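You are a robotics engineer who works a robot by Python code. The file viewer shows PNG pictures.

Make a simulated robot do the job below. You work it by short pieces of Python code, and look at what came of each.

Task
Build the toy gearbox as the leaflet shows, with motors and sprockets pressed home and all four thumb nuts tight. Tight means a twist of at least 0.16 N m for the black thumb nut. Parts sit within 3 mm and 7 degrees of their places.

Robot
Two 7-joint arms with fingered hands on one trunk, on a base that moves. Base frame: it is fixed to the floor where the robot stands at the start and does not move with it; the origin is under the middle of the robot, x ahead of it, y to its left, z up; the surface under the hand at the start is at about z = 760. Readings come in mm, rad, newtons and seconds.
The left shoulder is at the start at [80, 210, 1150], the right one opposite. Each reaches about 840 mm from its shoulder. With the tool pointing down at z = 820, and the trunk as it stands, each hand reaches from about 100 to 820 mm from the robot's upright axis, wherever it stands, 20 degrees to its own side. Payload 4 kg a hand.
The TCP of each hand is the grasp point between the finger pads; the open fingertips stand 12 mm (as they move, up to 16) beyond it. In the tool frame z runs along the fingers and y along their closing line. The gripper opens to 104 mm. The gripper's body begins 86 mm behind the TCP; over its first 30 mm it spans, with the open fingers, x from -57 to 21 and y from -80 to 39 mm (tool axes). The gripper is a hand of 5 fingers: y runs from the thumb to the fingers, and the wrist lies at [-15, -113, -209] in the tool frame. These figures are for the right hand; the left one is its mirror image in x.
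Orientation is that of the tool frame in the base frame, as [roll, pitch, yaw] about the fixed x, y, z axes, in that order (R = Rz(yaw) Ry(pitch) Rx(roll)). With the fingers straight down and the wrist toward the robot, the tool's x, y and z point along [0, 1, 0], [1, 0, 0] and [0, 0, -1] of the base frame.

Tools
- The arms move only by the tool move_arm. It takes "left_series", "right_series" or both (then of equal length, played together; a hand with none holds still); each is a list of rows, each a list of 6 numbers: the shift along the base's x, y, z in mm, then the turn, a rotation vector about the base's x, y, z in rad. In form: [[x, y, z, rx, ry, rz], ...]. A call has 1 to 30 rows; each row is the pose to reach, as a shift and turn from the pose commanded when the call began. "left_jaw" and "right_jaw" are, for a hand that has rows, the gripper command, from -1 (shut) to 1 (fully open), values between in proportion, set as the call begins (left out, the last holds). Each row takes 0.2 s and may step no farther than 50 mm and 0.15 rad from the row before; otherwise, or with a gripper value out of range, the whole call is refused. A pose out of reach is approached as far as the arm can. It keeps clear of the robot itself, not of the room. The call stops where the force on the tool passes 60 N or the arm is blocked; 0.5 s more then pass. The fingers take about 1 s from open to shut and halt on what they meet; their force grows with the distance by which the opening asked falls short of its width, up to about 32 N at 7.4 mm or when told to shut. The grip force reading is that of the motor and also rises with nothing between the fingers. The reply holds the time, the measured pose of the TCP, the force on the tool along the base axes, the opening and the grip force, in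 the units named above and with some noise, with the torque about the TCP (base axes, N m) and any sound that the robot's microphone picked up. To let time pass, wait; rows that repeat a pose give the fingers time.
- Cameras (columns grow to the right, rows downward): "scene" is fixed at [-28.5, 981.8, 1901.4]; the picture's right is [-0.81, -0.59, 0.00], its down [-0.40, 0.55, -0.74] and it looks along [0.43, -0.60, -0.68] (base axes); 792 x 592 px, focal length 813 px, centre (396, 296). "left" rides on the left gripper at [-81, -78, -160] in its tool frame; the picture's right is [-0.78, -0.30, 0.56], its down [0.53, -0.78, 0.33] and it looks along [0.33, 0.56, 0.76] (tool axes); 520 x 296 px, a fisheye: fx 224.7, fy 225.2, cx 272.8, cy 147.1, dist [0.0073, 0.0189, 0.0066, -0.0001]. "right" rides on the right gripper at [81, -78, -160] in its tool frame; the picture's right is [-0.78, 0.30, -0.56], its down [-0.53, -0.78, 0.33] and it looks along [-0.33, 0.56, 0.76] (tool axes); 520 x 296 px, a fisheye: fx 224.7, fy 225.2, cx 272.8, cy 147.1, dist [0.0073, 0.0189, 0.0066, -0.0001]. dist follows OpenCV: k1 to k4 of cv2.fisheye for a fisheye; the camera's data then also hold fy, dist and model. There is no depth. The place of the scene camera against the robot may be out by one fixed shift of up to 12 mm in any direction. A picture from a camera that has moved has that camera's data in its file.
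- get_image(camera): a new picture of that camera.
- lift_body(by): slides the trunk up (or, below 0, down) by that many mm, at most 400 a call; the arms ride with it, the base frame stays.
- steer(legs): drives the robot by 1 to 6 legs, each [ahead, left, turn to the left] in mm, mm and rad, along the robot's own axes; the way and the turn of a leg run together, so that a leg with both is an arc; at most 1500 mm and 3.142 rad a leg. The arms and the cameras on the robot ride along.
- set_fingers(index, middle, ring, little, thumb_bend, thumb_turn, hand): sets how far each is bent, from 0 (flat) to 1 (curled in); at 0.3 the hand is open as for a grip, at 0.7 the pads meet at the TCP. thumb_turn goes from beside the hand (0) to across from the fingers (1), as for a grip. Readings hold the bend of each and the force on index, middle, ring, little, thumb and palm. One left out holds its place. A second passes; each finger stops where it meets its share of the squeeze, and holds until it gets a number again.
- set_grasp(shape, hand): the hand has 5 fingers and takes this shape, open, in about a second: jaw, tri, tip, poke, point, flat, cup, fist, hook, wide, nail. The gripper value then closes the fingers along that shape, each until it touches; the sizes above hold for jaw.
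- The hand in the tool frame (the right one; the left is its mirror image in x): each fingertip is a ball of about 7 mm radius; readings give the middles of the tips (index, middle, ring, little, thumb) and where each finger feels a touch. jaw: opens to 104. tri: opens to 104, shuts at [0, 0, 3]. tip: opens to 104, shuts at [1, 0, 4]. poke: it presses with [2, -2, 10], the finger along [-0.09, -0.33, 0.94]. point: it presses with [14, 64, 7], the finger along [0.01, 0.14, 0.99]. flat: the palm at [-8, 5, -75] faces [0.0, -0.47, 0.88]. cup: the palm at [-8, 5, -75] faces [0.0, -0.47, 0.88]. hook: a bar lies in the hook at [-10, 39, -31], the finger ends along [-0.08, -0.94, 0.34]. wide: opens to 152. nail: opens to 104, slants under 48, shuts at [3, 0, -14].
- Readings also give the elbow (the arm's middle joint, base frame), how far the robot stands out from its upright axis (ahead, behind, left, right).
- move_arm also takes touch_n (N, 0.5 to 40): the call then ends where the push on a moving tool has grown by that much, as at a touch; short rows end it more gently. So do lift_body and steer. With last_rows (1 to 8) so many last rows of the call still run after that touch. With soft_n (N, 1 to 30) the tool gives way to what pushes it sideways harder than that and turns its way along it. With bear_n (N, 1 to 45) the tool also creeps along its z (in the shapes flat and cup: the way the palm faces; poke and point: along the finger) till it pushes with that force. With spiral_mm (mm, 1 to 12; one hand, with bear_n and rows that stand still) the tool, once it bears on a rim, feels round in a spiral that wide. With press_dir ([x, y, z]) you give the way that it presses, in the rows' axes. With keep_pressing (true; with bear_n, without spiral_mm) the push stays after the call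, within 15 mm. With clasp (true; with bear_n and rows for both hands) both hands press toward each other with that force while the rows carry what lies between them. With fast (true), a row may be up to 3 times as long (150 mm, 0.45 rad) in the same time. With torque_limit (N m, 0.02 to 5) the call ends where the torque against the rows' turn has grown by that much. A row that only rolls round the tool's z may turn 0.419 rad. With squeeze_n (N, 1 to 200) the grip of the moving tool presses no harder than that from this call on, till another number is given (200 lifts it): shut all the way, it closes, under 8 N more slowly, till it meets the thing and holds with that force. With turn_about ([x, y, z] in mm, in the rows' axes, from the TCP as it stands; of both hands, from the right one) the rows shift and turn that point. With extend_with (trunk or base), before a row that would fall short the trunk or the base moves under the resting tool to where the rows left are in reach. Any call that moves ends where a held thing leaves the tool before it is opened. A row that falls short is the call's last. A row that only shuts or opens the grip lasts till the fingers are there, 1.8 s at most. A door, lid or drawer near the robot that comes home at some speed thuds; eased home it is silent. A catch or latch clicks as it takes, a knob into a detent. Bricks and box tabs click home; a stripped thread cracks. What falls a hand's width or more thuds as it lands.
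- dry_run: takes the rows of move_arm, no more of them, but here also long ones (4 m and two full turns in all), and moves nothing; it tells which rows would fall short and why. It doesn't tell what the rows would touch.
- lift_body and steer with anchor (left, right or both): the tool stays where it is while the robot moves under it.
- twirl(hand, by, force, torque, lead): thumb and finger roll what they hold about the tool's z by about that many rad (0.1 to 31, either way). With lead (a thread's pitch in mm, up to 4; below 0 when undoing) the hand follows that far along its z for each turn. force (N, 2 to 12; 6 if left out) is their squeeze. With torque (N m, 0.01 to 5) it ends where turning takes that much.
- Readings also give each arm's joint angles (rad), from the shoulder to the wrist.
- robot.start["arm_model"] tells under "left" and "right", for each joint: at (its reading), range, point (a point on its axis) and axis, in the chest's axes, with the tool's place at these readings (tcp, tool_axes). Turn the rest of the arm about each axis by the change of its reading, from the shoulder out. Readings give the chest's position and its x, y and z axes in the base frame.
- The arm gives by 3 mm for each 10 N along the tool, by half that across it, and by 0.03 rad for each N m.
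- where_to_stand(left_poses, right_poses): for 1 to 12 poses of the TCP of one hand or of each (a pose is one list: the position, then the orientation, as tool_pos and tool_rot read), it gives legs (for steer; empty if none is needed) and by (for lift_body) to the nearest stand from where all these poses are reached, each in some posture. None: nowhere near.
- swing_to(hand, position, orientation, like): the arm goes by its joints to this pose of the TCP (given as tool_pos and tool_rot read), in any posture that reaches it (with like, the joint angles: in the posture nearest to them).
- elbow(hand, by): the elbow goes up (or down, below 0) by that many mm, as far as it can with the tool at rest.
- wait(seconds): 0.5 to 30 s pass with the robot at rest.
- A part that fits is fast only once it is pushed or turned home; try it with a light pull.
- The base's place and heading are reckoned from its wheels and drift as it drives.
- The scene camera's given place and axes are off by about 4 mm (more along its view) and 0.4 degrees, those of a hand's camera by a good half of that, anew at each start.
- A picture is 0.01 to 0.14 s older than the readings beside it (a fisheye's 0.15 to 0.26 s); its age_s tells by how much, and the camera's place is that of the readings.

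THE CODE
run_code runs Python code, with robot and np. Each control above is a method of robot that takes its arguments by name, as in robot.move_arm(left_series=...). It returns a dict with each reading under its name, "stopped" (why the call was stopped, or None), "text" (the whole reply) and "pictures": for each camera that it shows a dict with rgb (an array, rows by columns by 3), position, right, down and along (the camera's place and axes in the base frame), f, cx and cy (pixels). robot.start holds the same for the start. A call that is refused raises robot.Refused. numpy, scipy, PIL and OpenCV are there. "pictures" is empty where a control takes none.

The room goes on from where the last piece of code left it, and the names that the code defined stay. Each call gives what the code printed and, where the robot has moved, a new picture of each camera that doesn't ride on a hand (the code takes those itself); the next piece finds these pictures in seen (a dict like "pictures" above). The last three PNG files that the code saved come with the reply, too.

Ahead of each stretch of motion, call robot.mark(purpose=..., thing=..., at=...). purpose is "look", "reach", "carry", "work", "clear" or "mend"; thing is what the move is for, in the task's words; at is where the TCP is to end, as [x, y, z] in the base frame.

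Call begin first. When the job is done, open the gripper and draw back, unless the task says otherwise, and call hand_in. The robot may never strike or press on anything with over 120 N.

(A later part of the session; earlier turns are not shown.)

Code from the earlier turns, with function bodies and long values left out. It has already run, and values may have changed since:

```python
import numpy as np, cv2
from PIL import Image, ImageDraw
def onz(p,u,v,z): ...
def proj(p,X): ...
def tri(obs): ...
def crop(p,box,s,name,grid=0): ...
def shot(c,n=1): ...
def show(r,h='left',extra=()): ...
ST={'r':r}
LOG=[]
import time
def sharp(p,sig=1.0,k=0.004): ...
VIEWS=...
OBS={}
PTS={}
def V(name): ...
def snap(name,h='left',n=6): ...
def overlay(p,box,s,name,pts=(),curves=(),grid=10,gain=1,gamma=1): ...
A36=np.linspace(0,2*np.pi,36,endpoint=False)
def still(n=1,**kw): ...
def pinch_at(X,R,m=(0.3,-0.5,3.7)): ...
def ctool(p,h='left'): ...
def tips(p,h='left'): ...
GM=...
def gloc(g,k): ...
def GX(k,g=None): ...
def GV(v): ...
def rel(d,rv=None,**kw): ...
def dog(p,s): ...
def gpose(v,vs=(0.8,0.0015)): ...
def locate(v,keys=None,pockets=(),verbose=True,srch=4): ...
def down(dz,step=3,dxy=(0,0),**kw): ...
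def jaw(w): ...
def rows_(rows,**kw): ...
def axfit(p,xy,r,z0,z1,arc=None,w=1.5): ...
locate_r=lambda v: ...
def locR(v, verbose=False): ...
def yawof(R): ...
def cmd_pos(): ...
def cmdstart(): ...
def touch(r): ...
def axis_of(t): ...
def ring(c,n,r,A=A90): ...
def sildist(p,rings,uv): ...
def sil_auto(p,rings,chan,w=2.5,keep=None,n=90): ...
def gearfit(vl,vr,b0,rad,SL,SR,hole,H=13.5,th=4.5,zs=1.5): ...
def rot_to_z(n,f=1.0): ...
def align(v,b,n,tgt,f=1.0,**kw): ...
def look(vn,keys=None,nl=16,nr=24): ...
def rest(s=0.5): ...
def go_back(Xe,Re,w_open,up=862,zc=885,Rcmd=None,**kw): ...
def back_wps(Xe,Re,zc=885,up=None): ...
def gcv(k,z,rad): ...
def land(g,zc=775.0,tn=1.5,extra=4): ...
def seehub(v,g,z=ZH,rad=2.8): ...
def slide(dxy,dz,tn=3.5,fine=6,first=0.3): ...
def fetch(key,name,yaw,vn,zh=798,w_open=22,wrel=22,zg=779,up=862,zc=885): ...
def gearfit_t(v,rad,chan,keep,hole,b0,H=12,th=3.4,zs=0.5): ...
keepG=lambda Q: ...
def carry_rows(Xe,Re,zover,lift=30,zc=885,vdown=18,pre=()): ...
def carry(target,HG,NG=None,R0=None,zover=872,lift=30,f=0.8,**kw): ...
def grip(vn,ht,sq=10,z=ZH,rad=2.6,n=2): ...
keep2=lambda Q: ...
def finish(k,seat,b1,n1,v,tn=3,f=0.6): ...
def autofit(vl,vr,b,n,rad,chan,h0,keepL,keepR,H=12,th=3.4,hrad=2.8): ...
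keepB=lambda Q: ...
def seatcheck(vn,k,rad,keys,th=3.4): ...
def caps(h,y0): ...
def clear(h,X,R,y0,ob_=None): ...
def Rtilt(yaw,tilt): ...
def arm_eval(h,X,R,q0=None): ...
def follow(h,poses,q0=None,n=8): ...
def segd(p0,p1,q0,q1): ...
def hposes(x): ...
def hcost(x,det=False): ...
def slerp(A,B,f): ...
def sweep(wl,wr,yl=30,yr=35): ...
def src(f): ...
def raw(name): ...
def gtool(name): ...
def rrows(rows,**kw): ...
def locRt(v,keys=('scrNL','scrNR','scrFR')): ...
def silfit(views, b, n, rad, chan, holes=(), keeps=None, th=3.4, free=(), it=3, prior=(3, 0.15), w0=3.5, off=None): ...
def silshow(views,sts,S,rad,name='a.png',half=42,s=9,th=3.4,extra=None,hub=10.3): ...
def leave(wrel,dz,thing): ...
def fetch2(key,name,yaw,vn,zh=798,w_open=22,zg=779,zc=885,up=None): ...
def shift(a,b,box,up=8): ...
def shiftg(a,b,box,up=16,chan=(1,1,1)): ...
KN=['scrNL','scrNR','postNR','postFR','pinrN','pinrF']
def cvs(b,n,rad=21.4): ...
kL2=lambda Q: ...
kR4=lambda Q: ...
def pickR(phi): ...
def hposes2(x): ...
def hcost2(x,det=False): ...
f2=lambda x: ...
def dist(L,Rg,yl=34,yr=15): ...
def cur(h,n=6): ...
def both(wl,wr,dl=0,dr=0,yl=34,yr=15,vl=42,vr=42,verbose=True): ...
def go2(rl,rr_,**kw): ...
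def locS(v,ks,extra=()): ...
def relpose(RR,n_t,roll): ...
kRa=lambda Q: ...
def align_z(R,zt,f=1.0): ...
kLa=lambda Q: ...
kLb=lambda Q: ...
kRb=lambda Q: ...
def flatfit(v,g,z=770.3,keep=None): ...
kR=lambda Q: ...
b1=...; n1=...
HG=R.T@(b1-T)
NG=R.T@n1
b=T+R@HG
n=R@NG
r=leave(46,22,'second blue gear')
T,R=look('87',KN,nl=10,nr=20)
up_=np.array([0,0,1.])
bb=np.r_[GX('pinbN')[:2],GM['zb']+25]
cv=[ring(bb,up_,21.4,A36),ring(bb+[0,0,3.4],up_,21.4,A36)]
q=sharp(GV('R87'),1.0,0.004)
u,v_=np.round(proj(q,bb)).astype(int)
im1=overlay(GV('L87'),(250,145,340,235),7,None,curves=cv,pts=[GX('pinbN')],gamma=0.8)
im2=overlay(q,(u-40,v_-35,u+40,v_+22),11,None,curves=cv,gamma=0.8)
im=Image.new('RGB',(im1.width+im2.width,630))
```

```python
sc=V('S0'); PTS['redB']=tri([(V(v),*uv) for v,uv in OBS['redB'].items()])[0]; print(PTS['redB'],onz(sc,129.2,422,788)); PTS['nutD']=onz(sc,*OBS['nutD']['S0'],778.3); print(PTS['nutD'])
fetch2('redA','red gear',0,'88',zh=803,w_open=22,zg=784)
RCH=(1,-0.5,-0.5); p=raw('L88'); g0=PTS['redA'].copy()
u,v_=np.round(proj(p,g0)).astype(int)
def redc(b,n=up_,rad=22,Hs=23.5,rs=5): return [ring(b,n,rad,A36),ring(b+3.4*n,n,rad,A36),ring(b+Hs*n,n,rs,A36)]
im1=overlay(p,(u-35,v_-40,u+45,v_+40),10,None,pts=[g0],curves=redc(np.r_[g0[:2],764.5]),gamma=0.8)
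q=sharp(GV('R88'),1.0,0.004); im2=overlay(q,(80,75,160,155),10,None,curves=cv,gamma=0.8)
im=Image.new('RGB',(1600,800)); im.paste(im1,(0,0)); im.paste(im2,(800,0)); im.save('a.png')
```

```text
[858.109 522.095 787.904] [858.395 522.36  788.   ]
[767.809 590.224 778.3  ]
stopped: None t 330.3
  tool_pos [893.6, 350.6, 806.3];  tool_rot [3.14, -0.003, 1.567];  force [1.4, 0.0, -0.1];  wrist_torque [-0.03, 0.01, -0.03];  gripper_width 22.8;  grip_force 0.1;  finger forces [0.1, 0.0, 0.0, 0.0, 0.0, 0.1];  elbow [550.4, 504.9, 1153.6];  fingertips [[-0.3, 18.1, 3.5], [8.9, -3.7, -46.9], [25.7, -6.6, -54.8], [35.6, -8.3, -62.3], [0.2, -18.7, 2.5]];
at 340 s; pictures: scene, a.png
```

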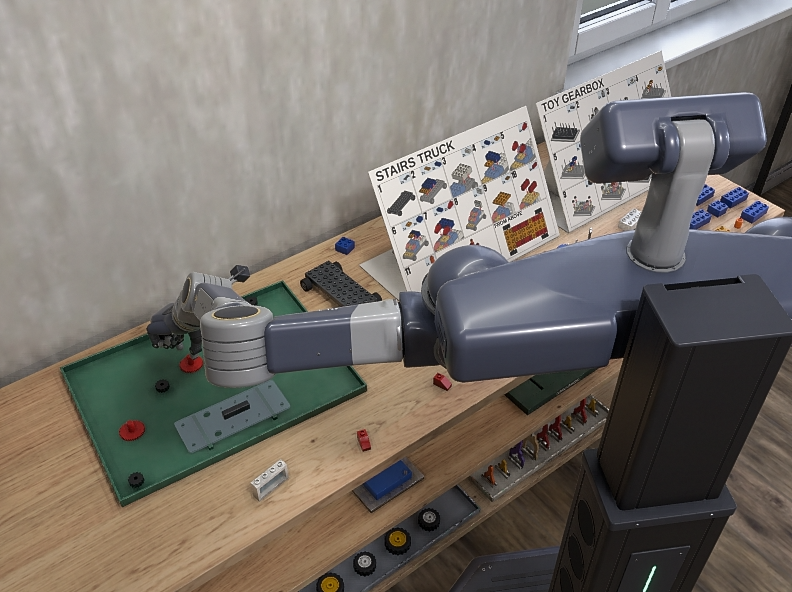

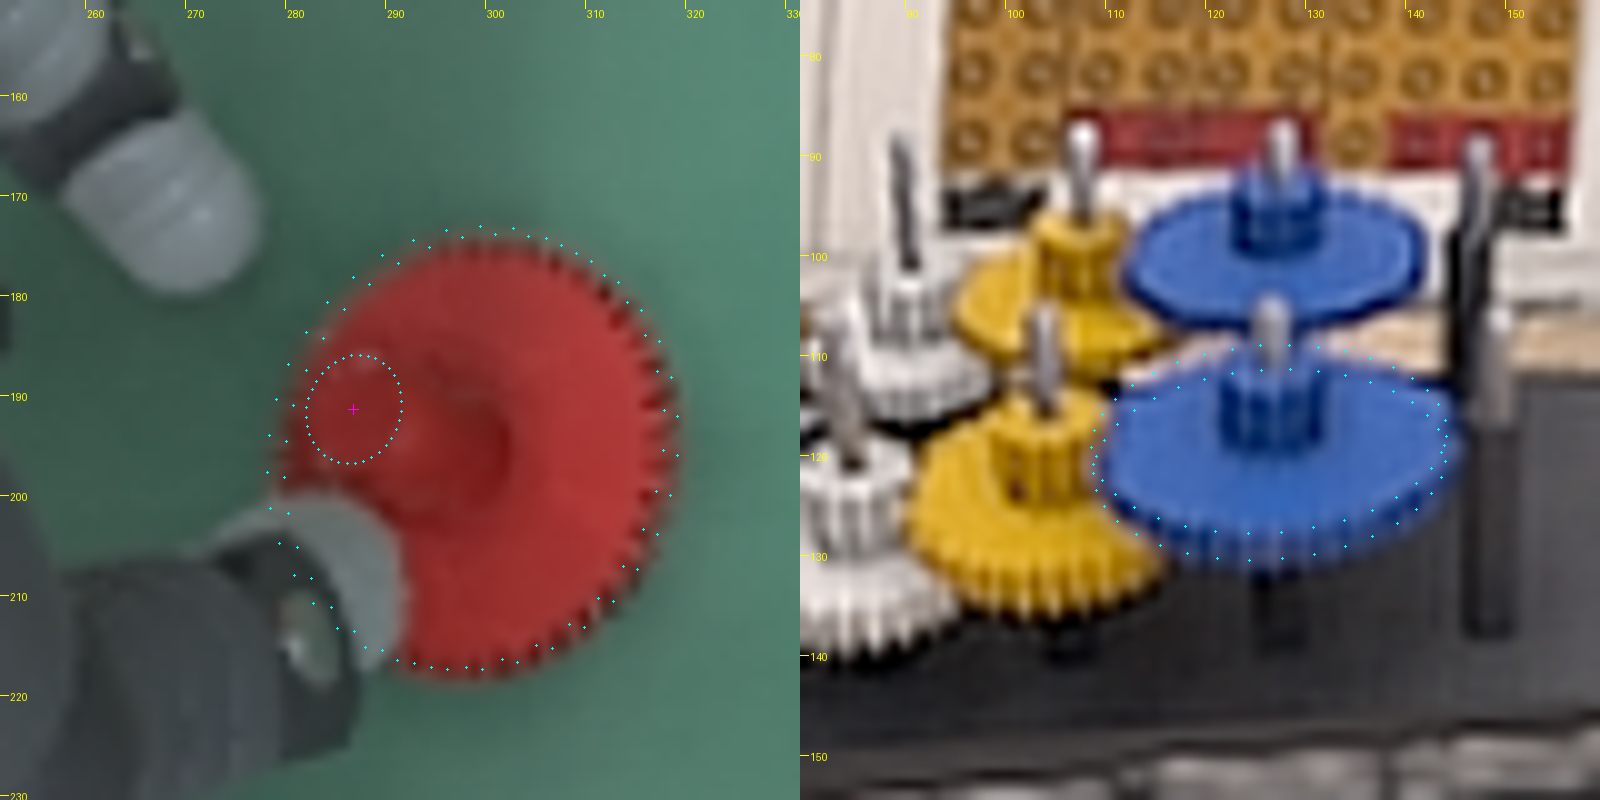

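```python
snap('L88',n=24); p=raw('L88')
def enh(p,box,s,lo,hi,ch=0,curves=(),pts=()):
    q=dict(p); a=(p['rgb'][...,ch]-lo)/(hi-lo)*255; q['rgb']=np.repeat(a[...,None],3,2); return overlay(q,box,s,None,curves=curves,pts=pts,grid=5)
print(p['rgb'][191,287],p['rgb'][195,300],p['rgb'][195,310])
kLr=lambda Q:~((Q[:,0]<293)&(Q[:,1]>198))
s1,S1,rd1=silfit([p],np.r_[g0[:2],766.2],up_,21.5,RCH,keeps=[kLr],prior=(3,0.01)); b=s1[0][0]; ra=b-p['position']; gA=p['position']+ra*(766.2-p['position'][2])/ra[2]; print(b,gA,rd1)
im1=enh(p,(275,175,315,215),18,70,160,curves=[ring(np.r_[gA[:2],788],up_,4.5,A36)],pts=[np.r_[gA[:2],788],np.r_[gA[:2],768]])
s=shot('scene',12); im2=crop(s,(115,412,150,447),20,None)
im=Image.new('RGB',(1420,720)); im.paste(im1,(0,0)); im.paste(im2,(720,0)); im.save('a.png')
```

```text
[108.042  25.167  23.583] [98.875 18.25  15.875] [154.958  37.458  35.667]
silfit [-0.48  0.65 -1.38  0.42 -0.54 -0.07  0.    0.    0.  ] sd [0.77 0.78 1.97 1.06 1.14 0.21 1.   1.   1.  ] cost 1.9
[891.244 350.999 764.823] [890.715 350.448 766.2  ] 21.42867036005997
at 352 s; pictures: a.png
```

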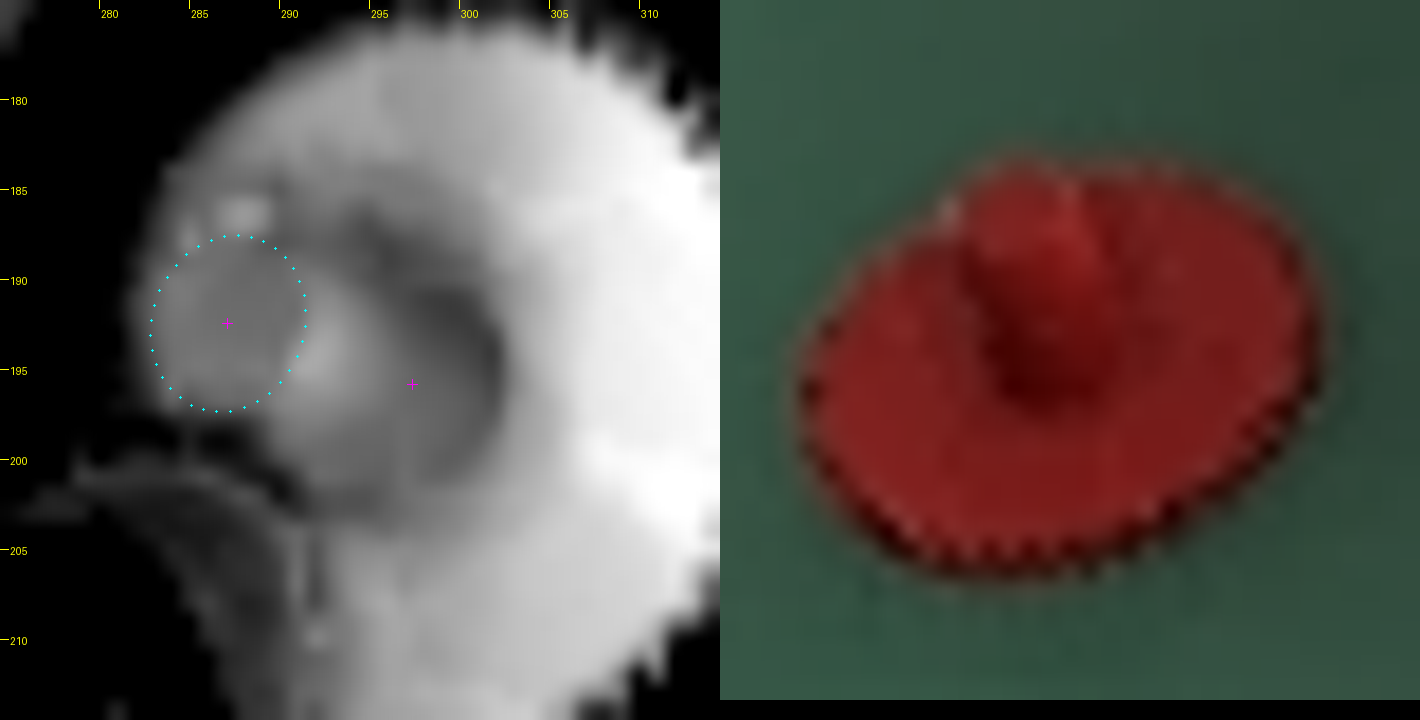

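```python
PM2=np.array([-0.2,-0.5,3.4])
def descend(v,g,zb,m=PM2,fr=(0.25,0.55,0.8,0.94,1.0),**kw):
    X,R=ctool(VIEWS[v][0]); d=pinch_at([g[0],g[1],zb],R,m=m)-X
    rows_([[d[0]*min(1,f*2.2),d[1]*min(1,f*2.2),d[2]*f] for f in fr],**kw); print(d.round(2),ST['r']['stopped']); return rest()
def discfit(v,g,zm,chan,keep,rad=21.45,prior=(3,0.01),n0=up_):
    p=raw(v); s1,S1,rd1=silfit([p],np.r_[g[:2],zm],n0,rad,chan,keeps=[keep],prior=prior); b=s1[0][0]; ra=b-p['position']; g2=p['position']+ra*(zm-p['position'][2])/ra[2]
    X,R=ctool(VIEWS[v][0]); print('free',b,'plane',g2,'in tool',R.T@(g2-X)); silshow([p],s1,S1,rd1,hub=21.8); return g2
def notfing(v,r=(10.5,12)):
    p=raw(v); uv=proj(p,tips(VIEWS[v][0])[[0,4]])
    def k(Q):
        ok=(np.linalg.norm(Q-uv[0],axis=1)>r[0])&(np.linalg.norm(Q-uv[1],axis=1)>r[1])
        ok&=~((Q[:,0]<uv[1,0]+2)&(Q[:,1]>uv[1,1]-7))            # thumb
        ok&=~((Q[:,0]<uv[0,0]+6)&(Q[:,1]<uv[0,1]+4))            # index
        return ok
    return k
r=descend('L88',gA,779.5,touch_n=2); show(r,extra=('fingertips',))
snap('L89',n=6); gA=discfit('L89',gA,766.2,RCH,notfing('L89'))
```

```text
[ -1.56  -0.53 -23.73] None
stopped: None t 355.9
  tool_pos [892.0, 350.3, 782.3];  tool_rot [3.14, -0.003, 1.567];  force [-0.4, -0.4, -0.3];  wrist_torque [-0.01, -0.01, 0.02];  gripper_width 22.8;  grip_force 0.1;  finger forces [0.0, 0.0, 0.0, 0.0, 0.0, 0.0];  elbow [553.6, 502.4, 1139.0];  fingertips [[-0.3, 18.1, 3.5], [8.9, -3.7, -46.9], [25.7, -6.6, -54.8], [35.6, -8.3, -62.3], [0.2, -18.7, 2.5]];
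silfit [ 2.09 -0.74 -1.1   0.48 -0.27 -0.07  0.    0.    0.  ] sd [0.84 0.82 1.81 1.07 1.01 0.22 1.   1.   1.  ] cost 2.2
free [892.808 349.712 765.103] plane [892.315 349.2   766.2  ] in tool [ 0.75  -0.759 15.893]
at 358 s; pictures: scene, a.png
```

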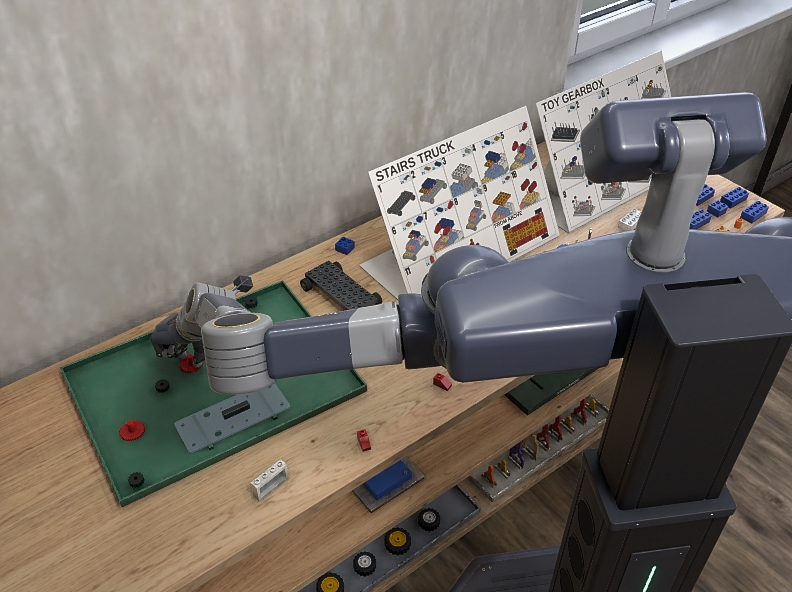

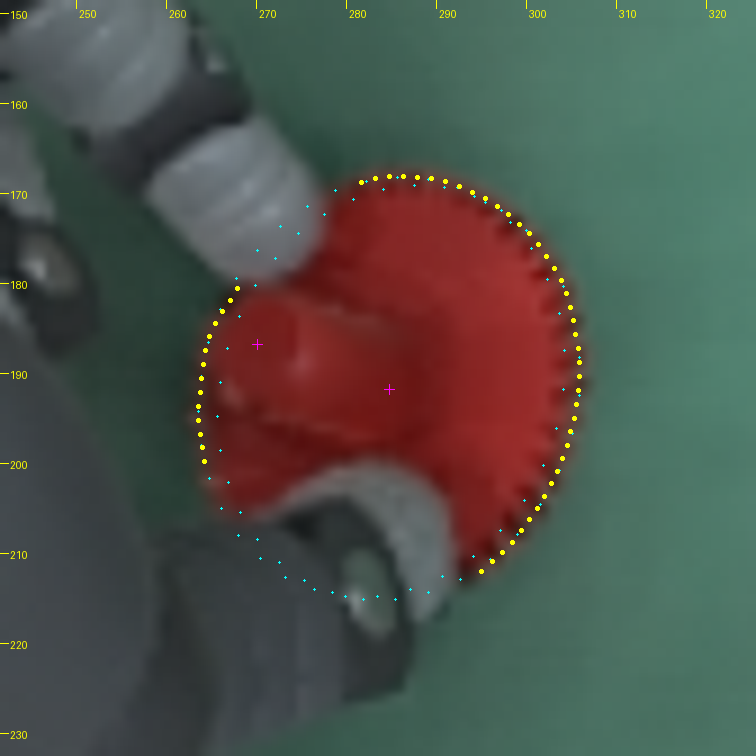

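```python
r=still(2,left_jaw=-1,squeeze_n=8); r=rest(); show(r,extra=('fingertips',)); print(touch(r))
snap('L90',n=5); gA=discfit('L90',gA,766.2,RCH,notfing('L90'),prior=(3,0.1))
```

```text
stopped: None t 362.3
  tool_pos [892.0, 350.3, 782.3];  tool_rot [3.14, -0.003, 1.567];  force [0.5, -0.5, -0.2];  wrist_torque [0.0, 0.01, -0.01];  gripper_width 12.0;  grip_force 8.0;  finger forces [6.6, 0.1, 0.1, 0.1, 6.5, 0.1];  elbow [553.6, 502.4, 1139.0];  fingertips [[-0.9, 10.1, 2.6], [8.6, -2.6, -57.9], [25.3, -6.4, -64.0], [36.7, -6.4, -69.7], [0.1, -12.2, 2.2]];
['left_touch: [[-0.3, 4.2, 3.9], -, -, -, [0.3, -5.3, 2.1]]']
silfit [-0.61 -0.83  1.46  3.9  -4.57  0.12  0.    0.    0.  ] sd [0.96 0.9  2.08 1.99 3.16 0.24 1.   1.   1.  ] cost 1.0
free [891.703 348.368 767.662] plane [892.362 349.049 766.2  ] in tool [ 0.6   -0.711 15.858]
at 364 s; pictures: scene, a.png
```

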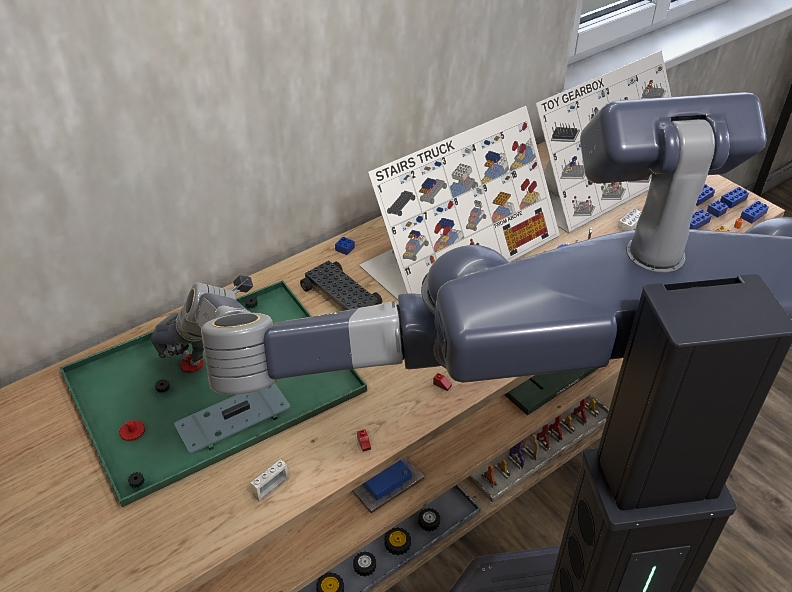

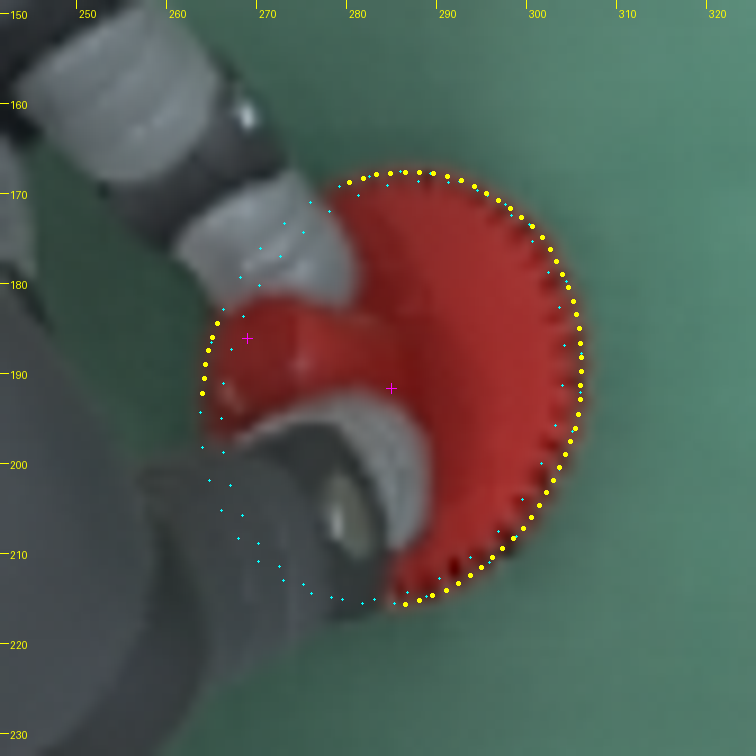

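```python
HG=np.array([0.6,-0.7,17.6]); NG=np.array([0,0,-1.]); KR=['scrNL','scrNR','postNR','postFR','pinrN']
robot.mark(purpose='carry',thing='red gear',at=[441,-341,838])
r=carry(GX('pinrF')+[0,0,6],HG,NG,zover=880,lift=32,zc=890,pre=(4,)); print(LOG[-1]['stopped'],touch(r))
if touch(r):
    T,R=look('91',KR,nl=8,nr=12); b=T+R@HG; n=R@NG; print(b-GX('pinrF'),n)
    pl=GV('L91'); q=sharp(GV('R91'),1.0,0.015)
    u,v_=proj(q,b); kR3=lambda Q:(abs(Q[:,0]-u)>8.5)|(Q[:,1]>v_+2)
    sts,S,rd=silfit([pl,q],b+1.7*n,n,21.45,RCH,keeps=[notfing('L91'),kR3],prior=(1.0,0.1),off=0.7)
    bm,n1=sts[0]; b1=bm-1.7*n1; print(b1-GX('pinrF'),n1,'in tool',R.T@(b1-T),R.T@n1)
    silshow([pl,q],sts,S,rd,half=32,s=12,hub=21.8,extra=[[ring(b1+23.5*n1,n1,5,A36)],[[GX('pinrF'),GX('pinrN')]]])
```

```text
stopped: None t 374.1
  tool_pos [439.7, -340.5, 858.4];  tool_rot [3.134, 0.001, 1.333];  force [0.1, 0.2, -0.3];  wrist_torque [0.03, -0.01, 0.02];  gripper_width 10.9;  grip_force 7.9;  finger forces [6.4, 0.0, 0.0, 0.1, 6.3, 0.0];  elbow [379.7, -4.0, 1112.8];  fingertips [[-0.9, 10.1, 2.6], [8.6, -2.6, -57.9], [25.0, -4.6, -65.6], [36.7, -6.4, -69.7], [-1.2, -11.3, 1.9]];
None ['left_touch: [[-1.3, 5.7, 2.8], -, -, -, [-1.1, -5.6, 2.4]]']
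L91 delta [-0.6   0.46  0.65] [-0.1  0.1  0.1] {'scrNL': [0.1, -0.0], 'scrNR': [-0.0, 0.1], 'postNR': [-0.0, -0.3], 'pinrN': [-0.2, 0.1]}
[-1.643  0.836  7.153] [-0.005  0.004  1.   ]
silfit [ 0.26 -0.29 -0.6   7.37 -0.73  0.08 -0.01  0.36 -0.23] sd [0.37 0.26 0.65 1.23 1.54 0.15 0.64 0.46 0.56] cost 6.1
[-1.4    0.426  6.557] [0.002 0.078 0.997] in tool [ 0.26  -0.37  18.199] [ 0.073 -0.01  -0.997]
at 380 s; pictures: scene, a.png
```

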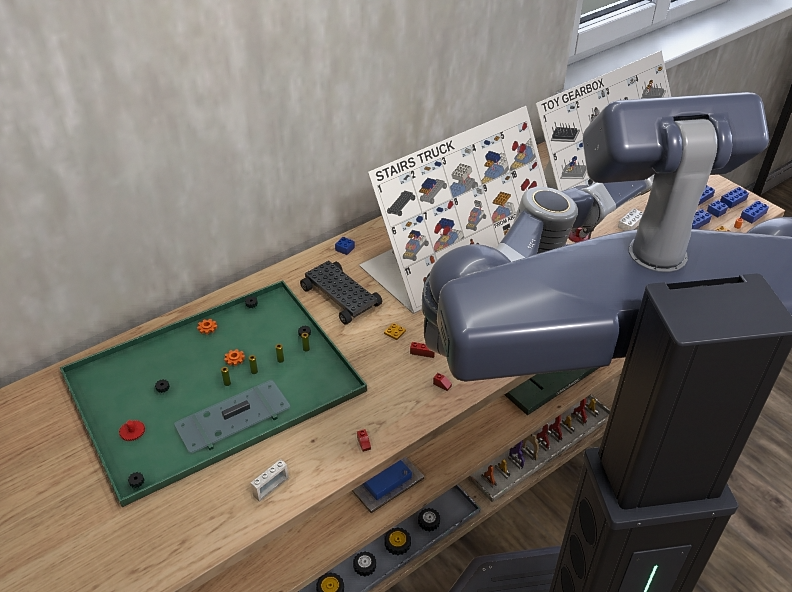

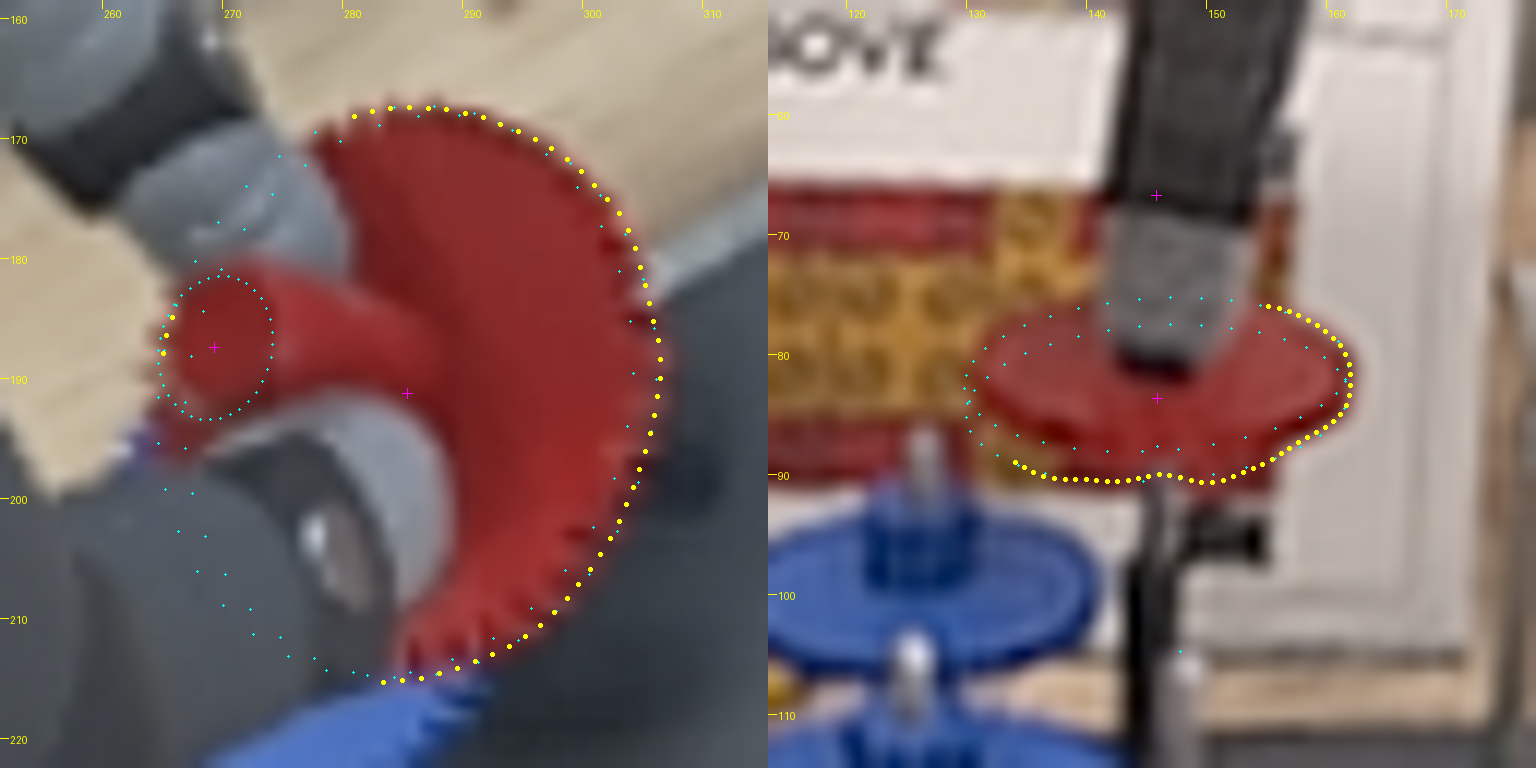

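```python
kR3=lambda Q:((Q[:,0]>155.5)&(Q[:,1]<87.5))
sts,S,rd=silfit([pl,q],b+1.7*n,n,21.45,RCH,holes=[(0,21.8,np.array([270.4,186.9]))],keeps=[notfing('L91'),kR3],prior=(0.8,0.06),off=0.7)
bm,n1=sts[0]; b1=bm-1.7*n1; print(b1-GX('pinrF'),n1,'in tool',R.T@(b1-T),R.T@n1)
im1=enh(pl,(258,174,298,204),18,85,165,curves=[ring(b1+23.5*n1,n1,5,A36),ring(b1+3.4*n1,n1,5,A36)])
bq=sts[1][0]; im2=overlay(sharp(GV('R91'),1.0,0.006),(125,68,170,98),18,None,curves=[ring(bq-1.7*n1,n1,rd,A36),ring(bq+1.7*n1,n1,rd,A36)],pts=[GX('pinrF')],gamma=0.8,grid=5)
im=Image.new('RGB',(1530,540)); im.paste(im1,(0,0)); im.paste(im2,(720,0)); im.save('a.png')
```

```text
silfit [ 0.   -0.37 -0.21  2.68 -0.68 -0.05  0.32  0.33  0.4 ] sd [0.33 0.24 0.57 1.46 1.27 0.14 0.71 0.43 0.54] cost 3.7
[-1.65   0.42   6.949] [0.002 0.031 1.   ] in tool [ 0.195 -0.61  17.806] [ 0.028  0.    -1.   ]
at 380 s; pictures: a.png
```

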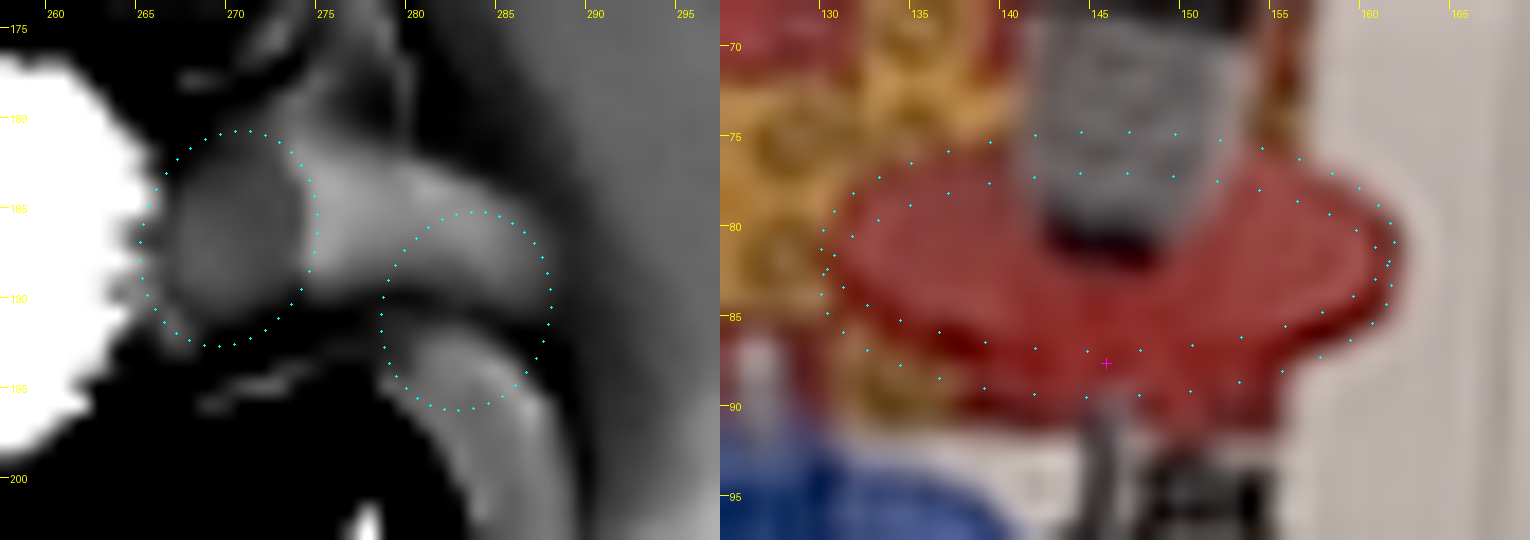

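```python
HG=R.T@(b1-T); NG=R.T@n1
r=finish('pinrF',31.0,b1,n1,'L91',tn=3,f=0.4); show(r,extra=('fingertips',)); print(touch(r))
def seat2(vn,k,keys,rad=21.4,nl=5,nr=8):
    time.sleep(0.2); T,R=look(vn,keys,nl=nl,nr=nr); b=T+R@HG; n=R@NG; print(b-GX(k),'h',b[2]-GM['zb'],n)
    cv=[ring(b,n,rad,A36),ring(b+3.4*n,n,rad,A36)]; q=sharp(GV('R'+vn),1.0,0.01); u,v=np.round(proj(q,b)).astype(int)
    im1=overlay(GV('L'+vn),(245,150,325,230),8,None,curves=cv,pts=[GX(k)],gamma=0.8); im2=overlay(q,(u-35,v-30,u+35,v+23),12,None,curves=cv,gamma=0.8)
    im=Image.new('RGB',(im1.width+im2.width,640)); im.paste(im1,(0,0)); im.paste(im2,(im1.width,0)); im.save('b.png'); return b,n
b,n=seat2('92','pinrF',KR)
```

```text
corr [ 1.64 -0.64 -0.  ] [ 0.012 -0.001  0.   ] dz 19.6
stopped: None t 385.9
  tool_pos [441.4, -340.6, 838.3];  tool_rot [-3.14, -0.006, 1.333];  force [-0.4, -0.4, -0.2];  wrist_torque [-0.02, 0.02, -0.01];  gripper_width 10.8;  grip_force 7.8;  finger forces [6.6, 0.0, 0.1, 0.0, 7.0, 0.1];  elbow [365.5, -3.7, 1100.0];  fingertips [[-0.9, 10.1, 2.6], [7.5, -1.7, -59.3], [25.0, -4.6, -65.6], [36.7, -6.4, -69.7], [-1.2, -11.3, 1.9]];
  >> left joints allow a turn about the tool's z of: [1.92, 0.0]
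['left_touch: [[-0.7, 6.2, 2.6], -, -, -, [-0.9, -5.0, 1.6]]']
L92 delta [-0.39 -0.37  0.44] [ 0.2 -0.2  0.2] {'scrNR': [-0.0, 0.0], 'postNR': [-0.1, -0.1], 'pinrN': [0.1, -0.1]}
[  0.29    1.183 -13.702] h 29.965367373090658 [0.006 0.022 1.   ]
at 390 s; pictures: scene, b.png
```

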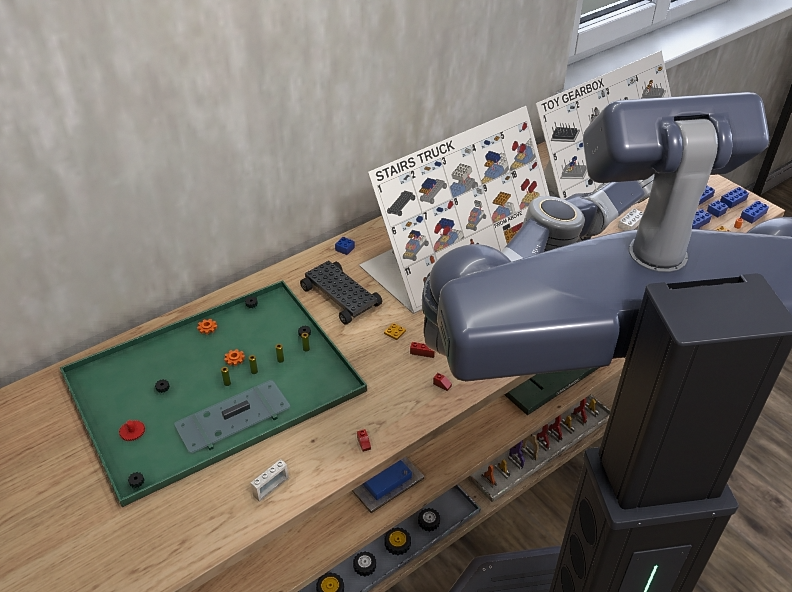

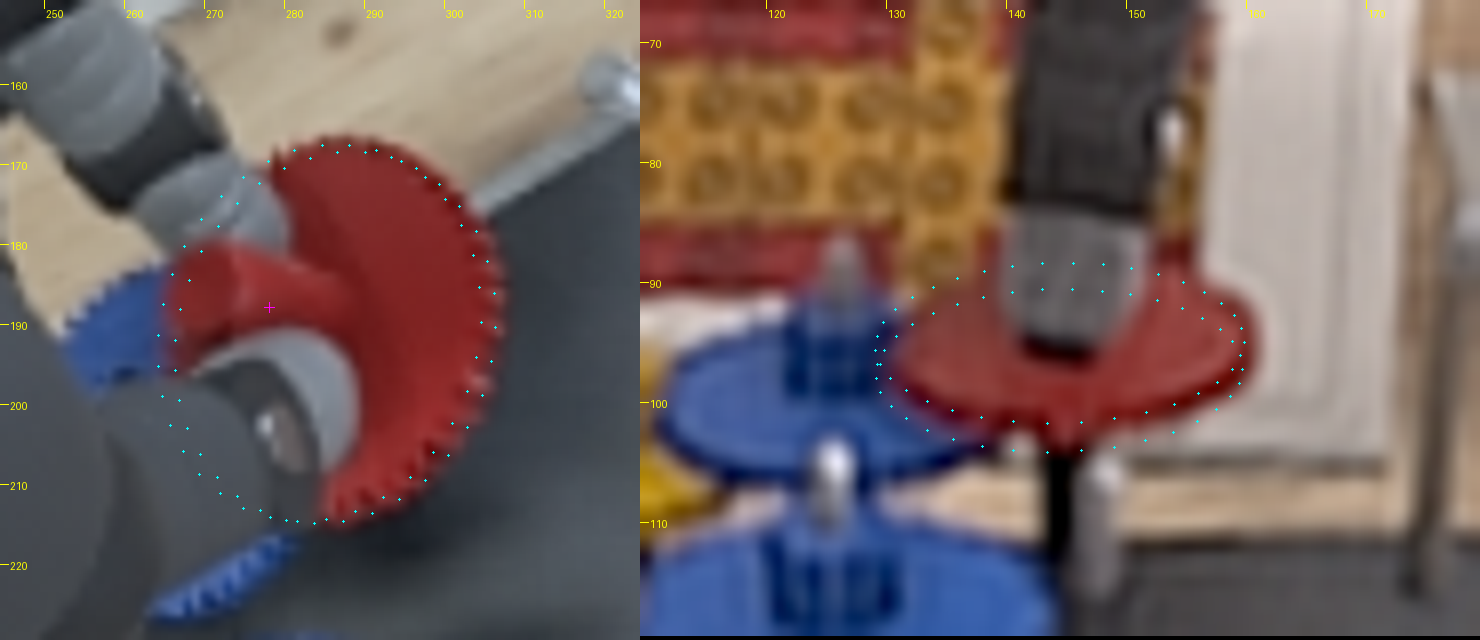

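```python
leave(22,27,'red gear')
fetch2('redB','second red gear',15,'93',zh=803,w_open=22,zg=783)
gB=discfit('L93',PTS['redB'],766.2,RCH,notfing('L93'))
bb=np.r_[GX('pinrF')[:2],GM['zb']+31]; cv=[ring(bb,up_,21.4,A36),ring(bb+[0,0,3.4],up_,21.4,A36),ring(bb+[0,0,23.5],up_,5,A36)]
overlay(sharp(GV('R93'),1.0,0.004),(105,65,185,135),11,'b.png',curves=cv,gamma=0.8)
```

```text
left at [440.7, -339.1, 861.9] None [0.0, 0.0, 0.0, 0.0, 0.0, 0.0]
stopped: None t 411.7
  tool_pos [856.0, 520.9, 805.5];  tool_rot [-3.139, -0.005, 1.832];  force [-1.1, -1.4, 0.3];  wrist_torque [0.01, -0.01, -0.02];  gripper_width 19.1;  grip_force 0.1;  finger forces [0.1, 0.0, 0.1, 0.0, 0.0, 0.0];  elbow [562.4, 272.0, 948.6];  fingertips [[-0.6, 18.3, 4.0], [8.9, -4.1, -48.5], [24.7, -7.0, -54.9], [36.9, -7.9, -62.1], [-0.6, -18.9, 3.5]];
silfit [ 0.94  0.41 -0.67  0.45 -0.25 -0.06  0.    0.    0.  ] sd [0.56 0.93 1.87 1.06 1.   0.2  1.   1.   1.  ] cost 1.1
free [859.048 522.508 765.534] plane [858.857 522.173 766.2  ] in tool [ 0.827  2.464 40.237]
at 421 s; pictures: scene, a.png, b.png
```

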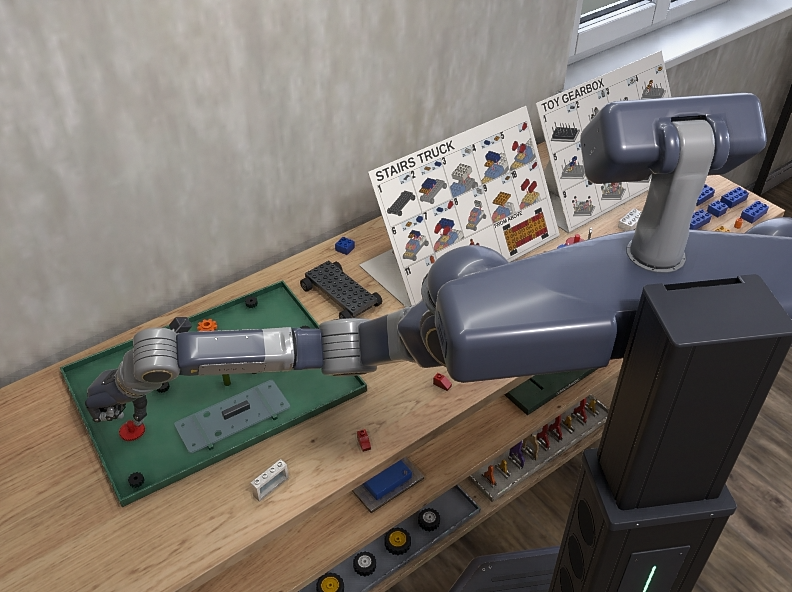

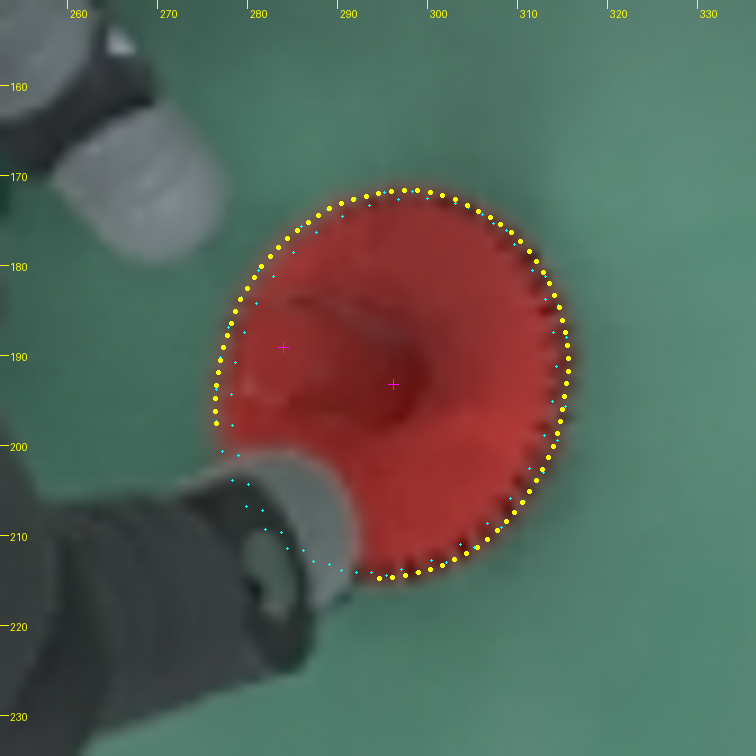

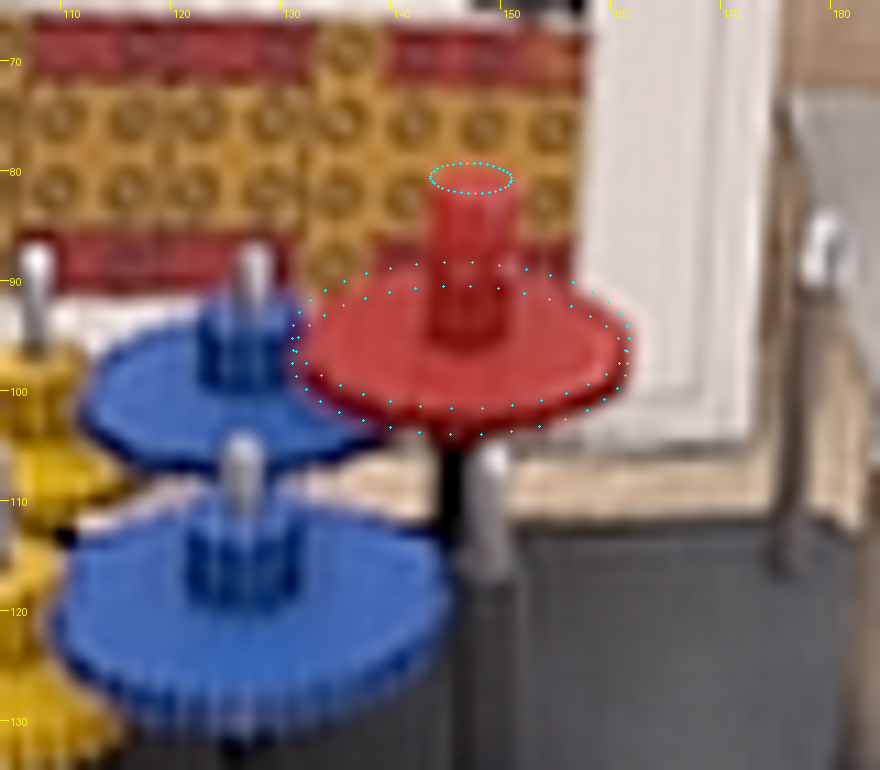

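```python
PM2=np.array([0.0,-0.5,3.4])
r=descend('L93',gB,779.5,touch_n=2); show(r,extra=('fingertips',))
snap('L94',n=5); gB=discfit('L94',gB,766.2,RCH,notfing('L94')); X,R=ctool(L94); gt=R.T@(gB-X)
if abs(gt[0]-0.1)<0.9 and abs(gt[1]+0.5)<2:
    r=still(2,left_jaw=-1,squeeze_n=8); r=rest(); show(r,extra=('fingertips',)); print(touch(r))
    snap('L95',n=4); gB=discfit('L95',gB,766.2,RCH,notfing('L95'),prior=(3,0.03))
```

```text
[  2.43   1.87 -23.54] None
stopped: None t 425.8
  tool_pos [862.2, 524.4, 783.3];  tool_rot [-3.139, -0.005, 1.832];  force [0.5, 0.5, -0.3];  wrist_torque [-0.01, -0.02, -0.02];  gripper_width 19.1;  grip_force 0.2;  finger forces [0.1, 0.1, 0.0, 0.0, 0.0, 0.0];  elbow [560.2, 279.7, 943.2];  fingertips [[-0.6, 18.3, 4.0], [8.9, -4.1, -48.5], [24.7, -7.0, -54.9], [36.9, -7.9, -62.1], [-0.6, -18.9, 3.5]];
silfit [ 0.11  0.64 -1.52  0.69 -0.08 -0.09  0.    0.    0.  ] sd [0.59 1.01 1.86 1.18 0.97 0.23 1.   1.   1.  ] cost 1.5
free [858.97  522.814 764.678] plane [858.517 521.962 766.2  ] in tool [-0.766 -3.16  15.749]
at 428 s; pictures: scene, a.png
```

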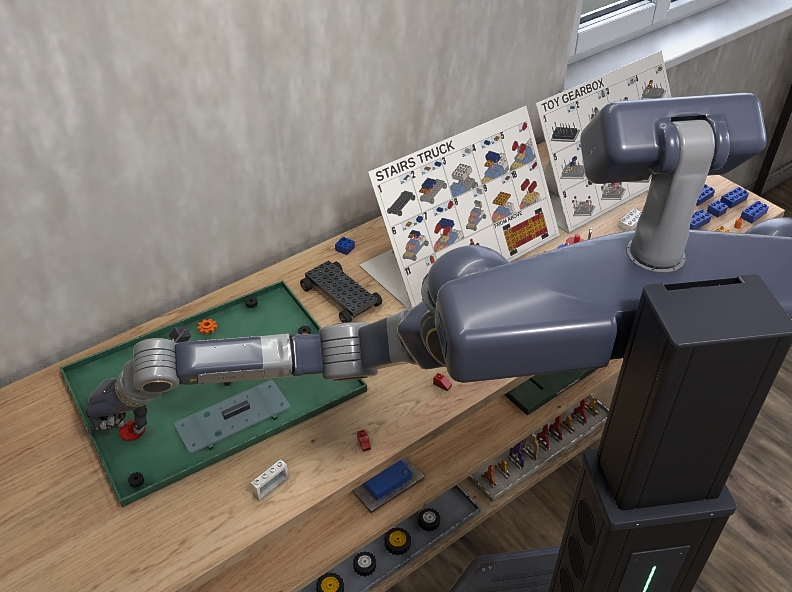

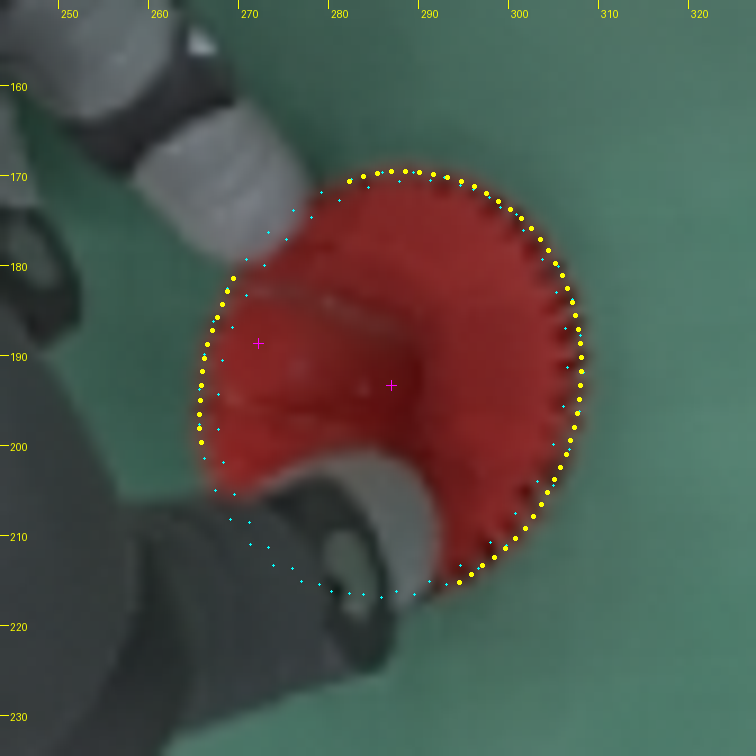

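```python
d=R@np.array([-0.7,-2.3,0.3]); rows_([d,d])
r=still(2,left_jaw=-1,squeeze_n=8); r=rest(); show(r,extra=('fingertips',)); print(touch(r))
snap('L95',n=4); gB=discfit('L95',gB,766.2,RCH,notfing('L95'),prior=(3,0.03))
```

```text
stopped: None t 432.5
  tool_pos [858.6, 523.0, 782.9];  tool_rot [-3.139, -0.005, 1.832];  force [0.1, -0.1, -0.4];  wrist_torque [-0.01, -0.01, 0.03];  gripper_width 8.2;  grip_force 7.9;  finger forces [8.0, 0.0, 0.0, 0.0, 7.8, 0.0];  elbow [558.2, 277.3, 942.4];  fingertips [[-0.6, 8.8, 4.1], [8.1, -3.3, -57.7], [25.2, -6.1, -64.7], [37.0, -6.2, -69.8], [0.1, -12.0, 2.7]];
['left_touch: [[-2.0, 5.5, 4.1], -, -, -, [-1.0, -6.7, 2.6]]']
silfit [ 0.01 -0.47  1.67  2.95 -1.89  0.11  0.    0.    0.  ] sd [0.63 1.07 1.97 1.9  2.54 0.23 1.   1.   1.  ] cost 1.5
free [858.527 521.489 767.874] plane [859.04  522.433 766.2  ] in tool [ 0.237 -0.485 18.056]
at 434 s; pictures: scene, a.png
```

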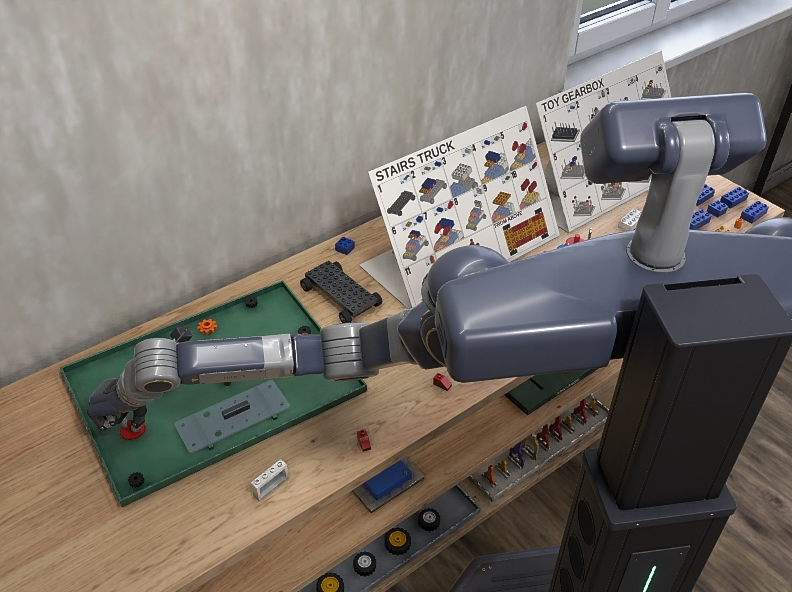

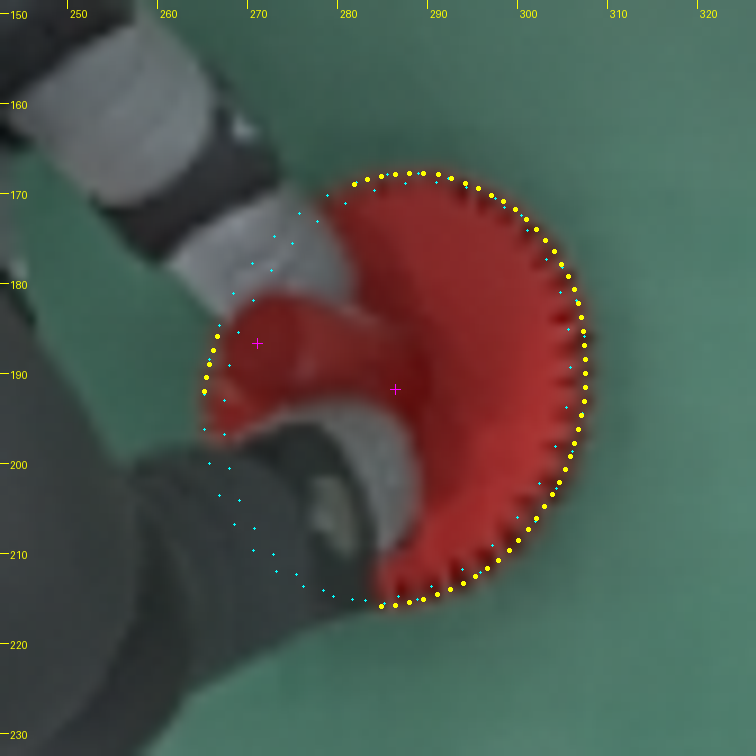

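```python
x=robot.get_image(camera='left'); print(x.keys()); print(x['text'][:300])
```

```text
dict_keys(['stopped', 'text', 'taken', 'pictures'])
taken
at 436 s; pictures: none, as the robot has not moved
```

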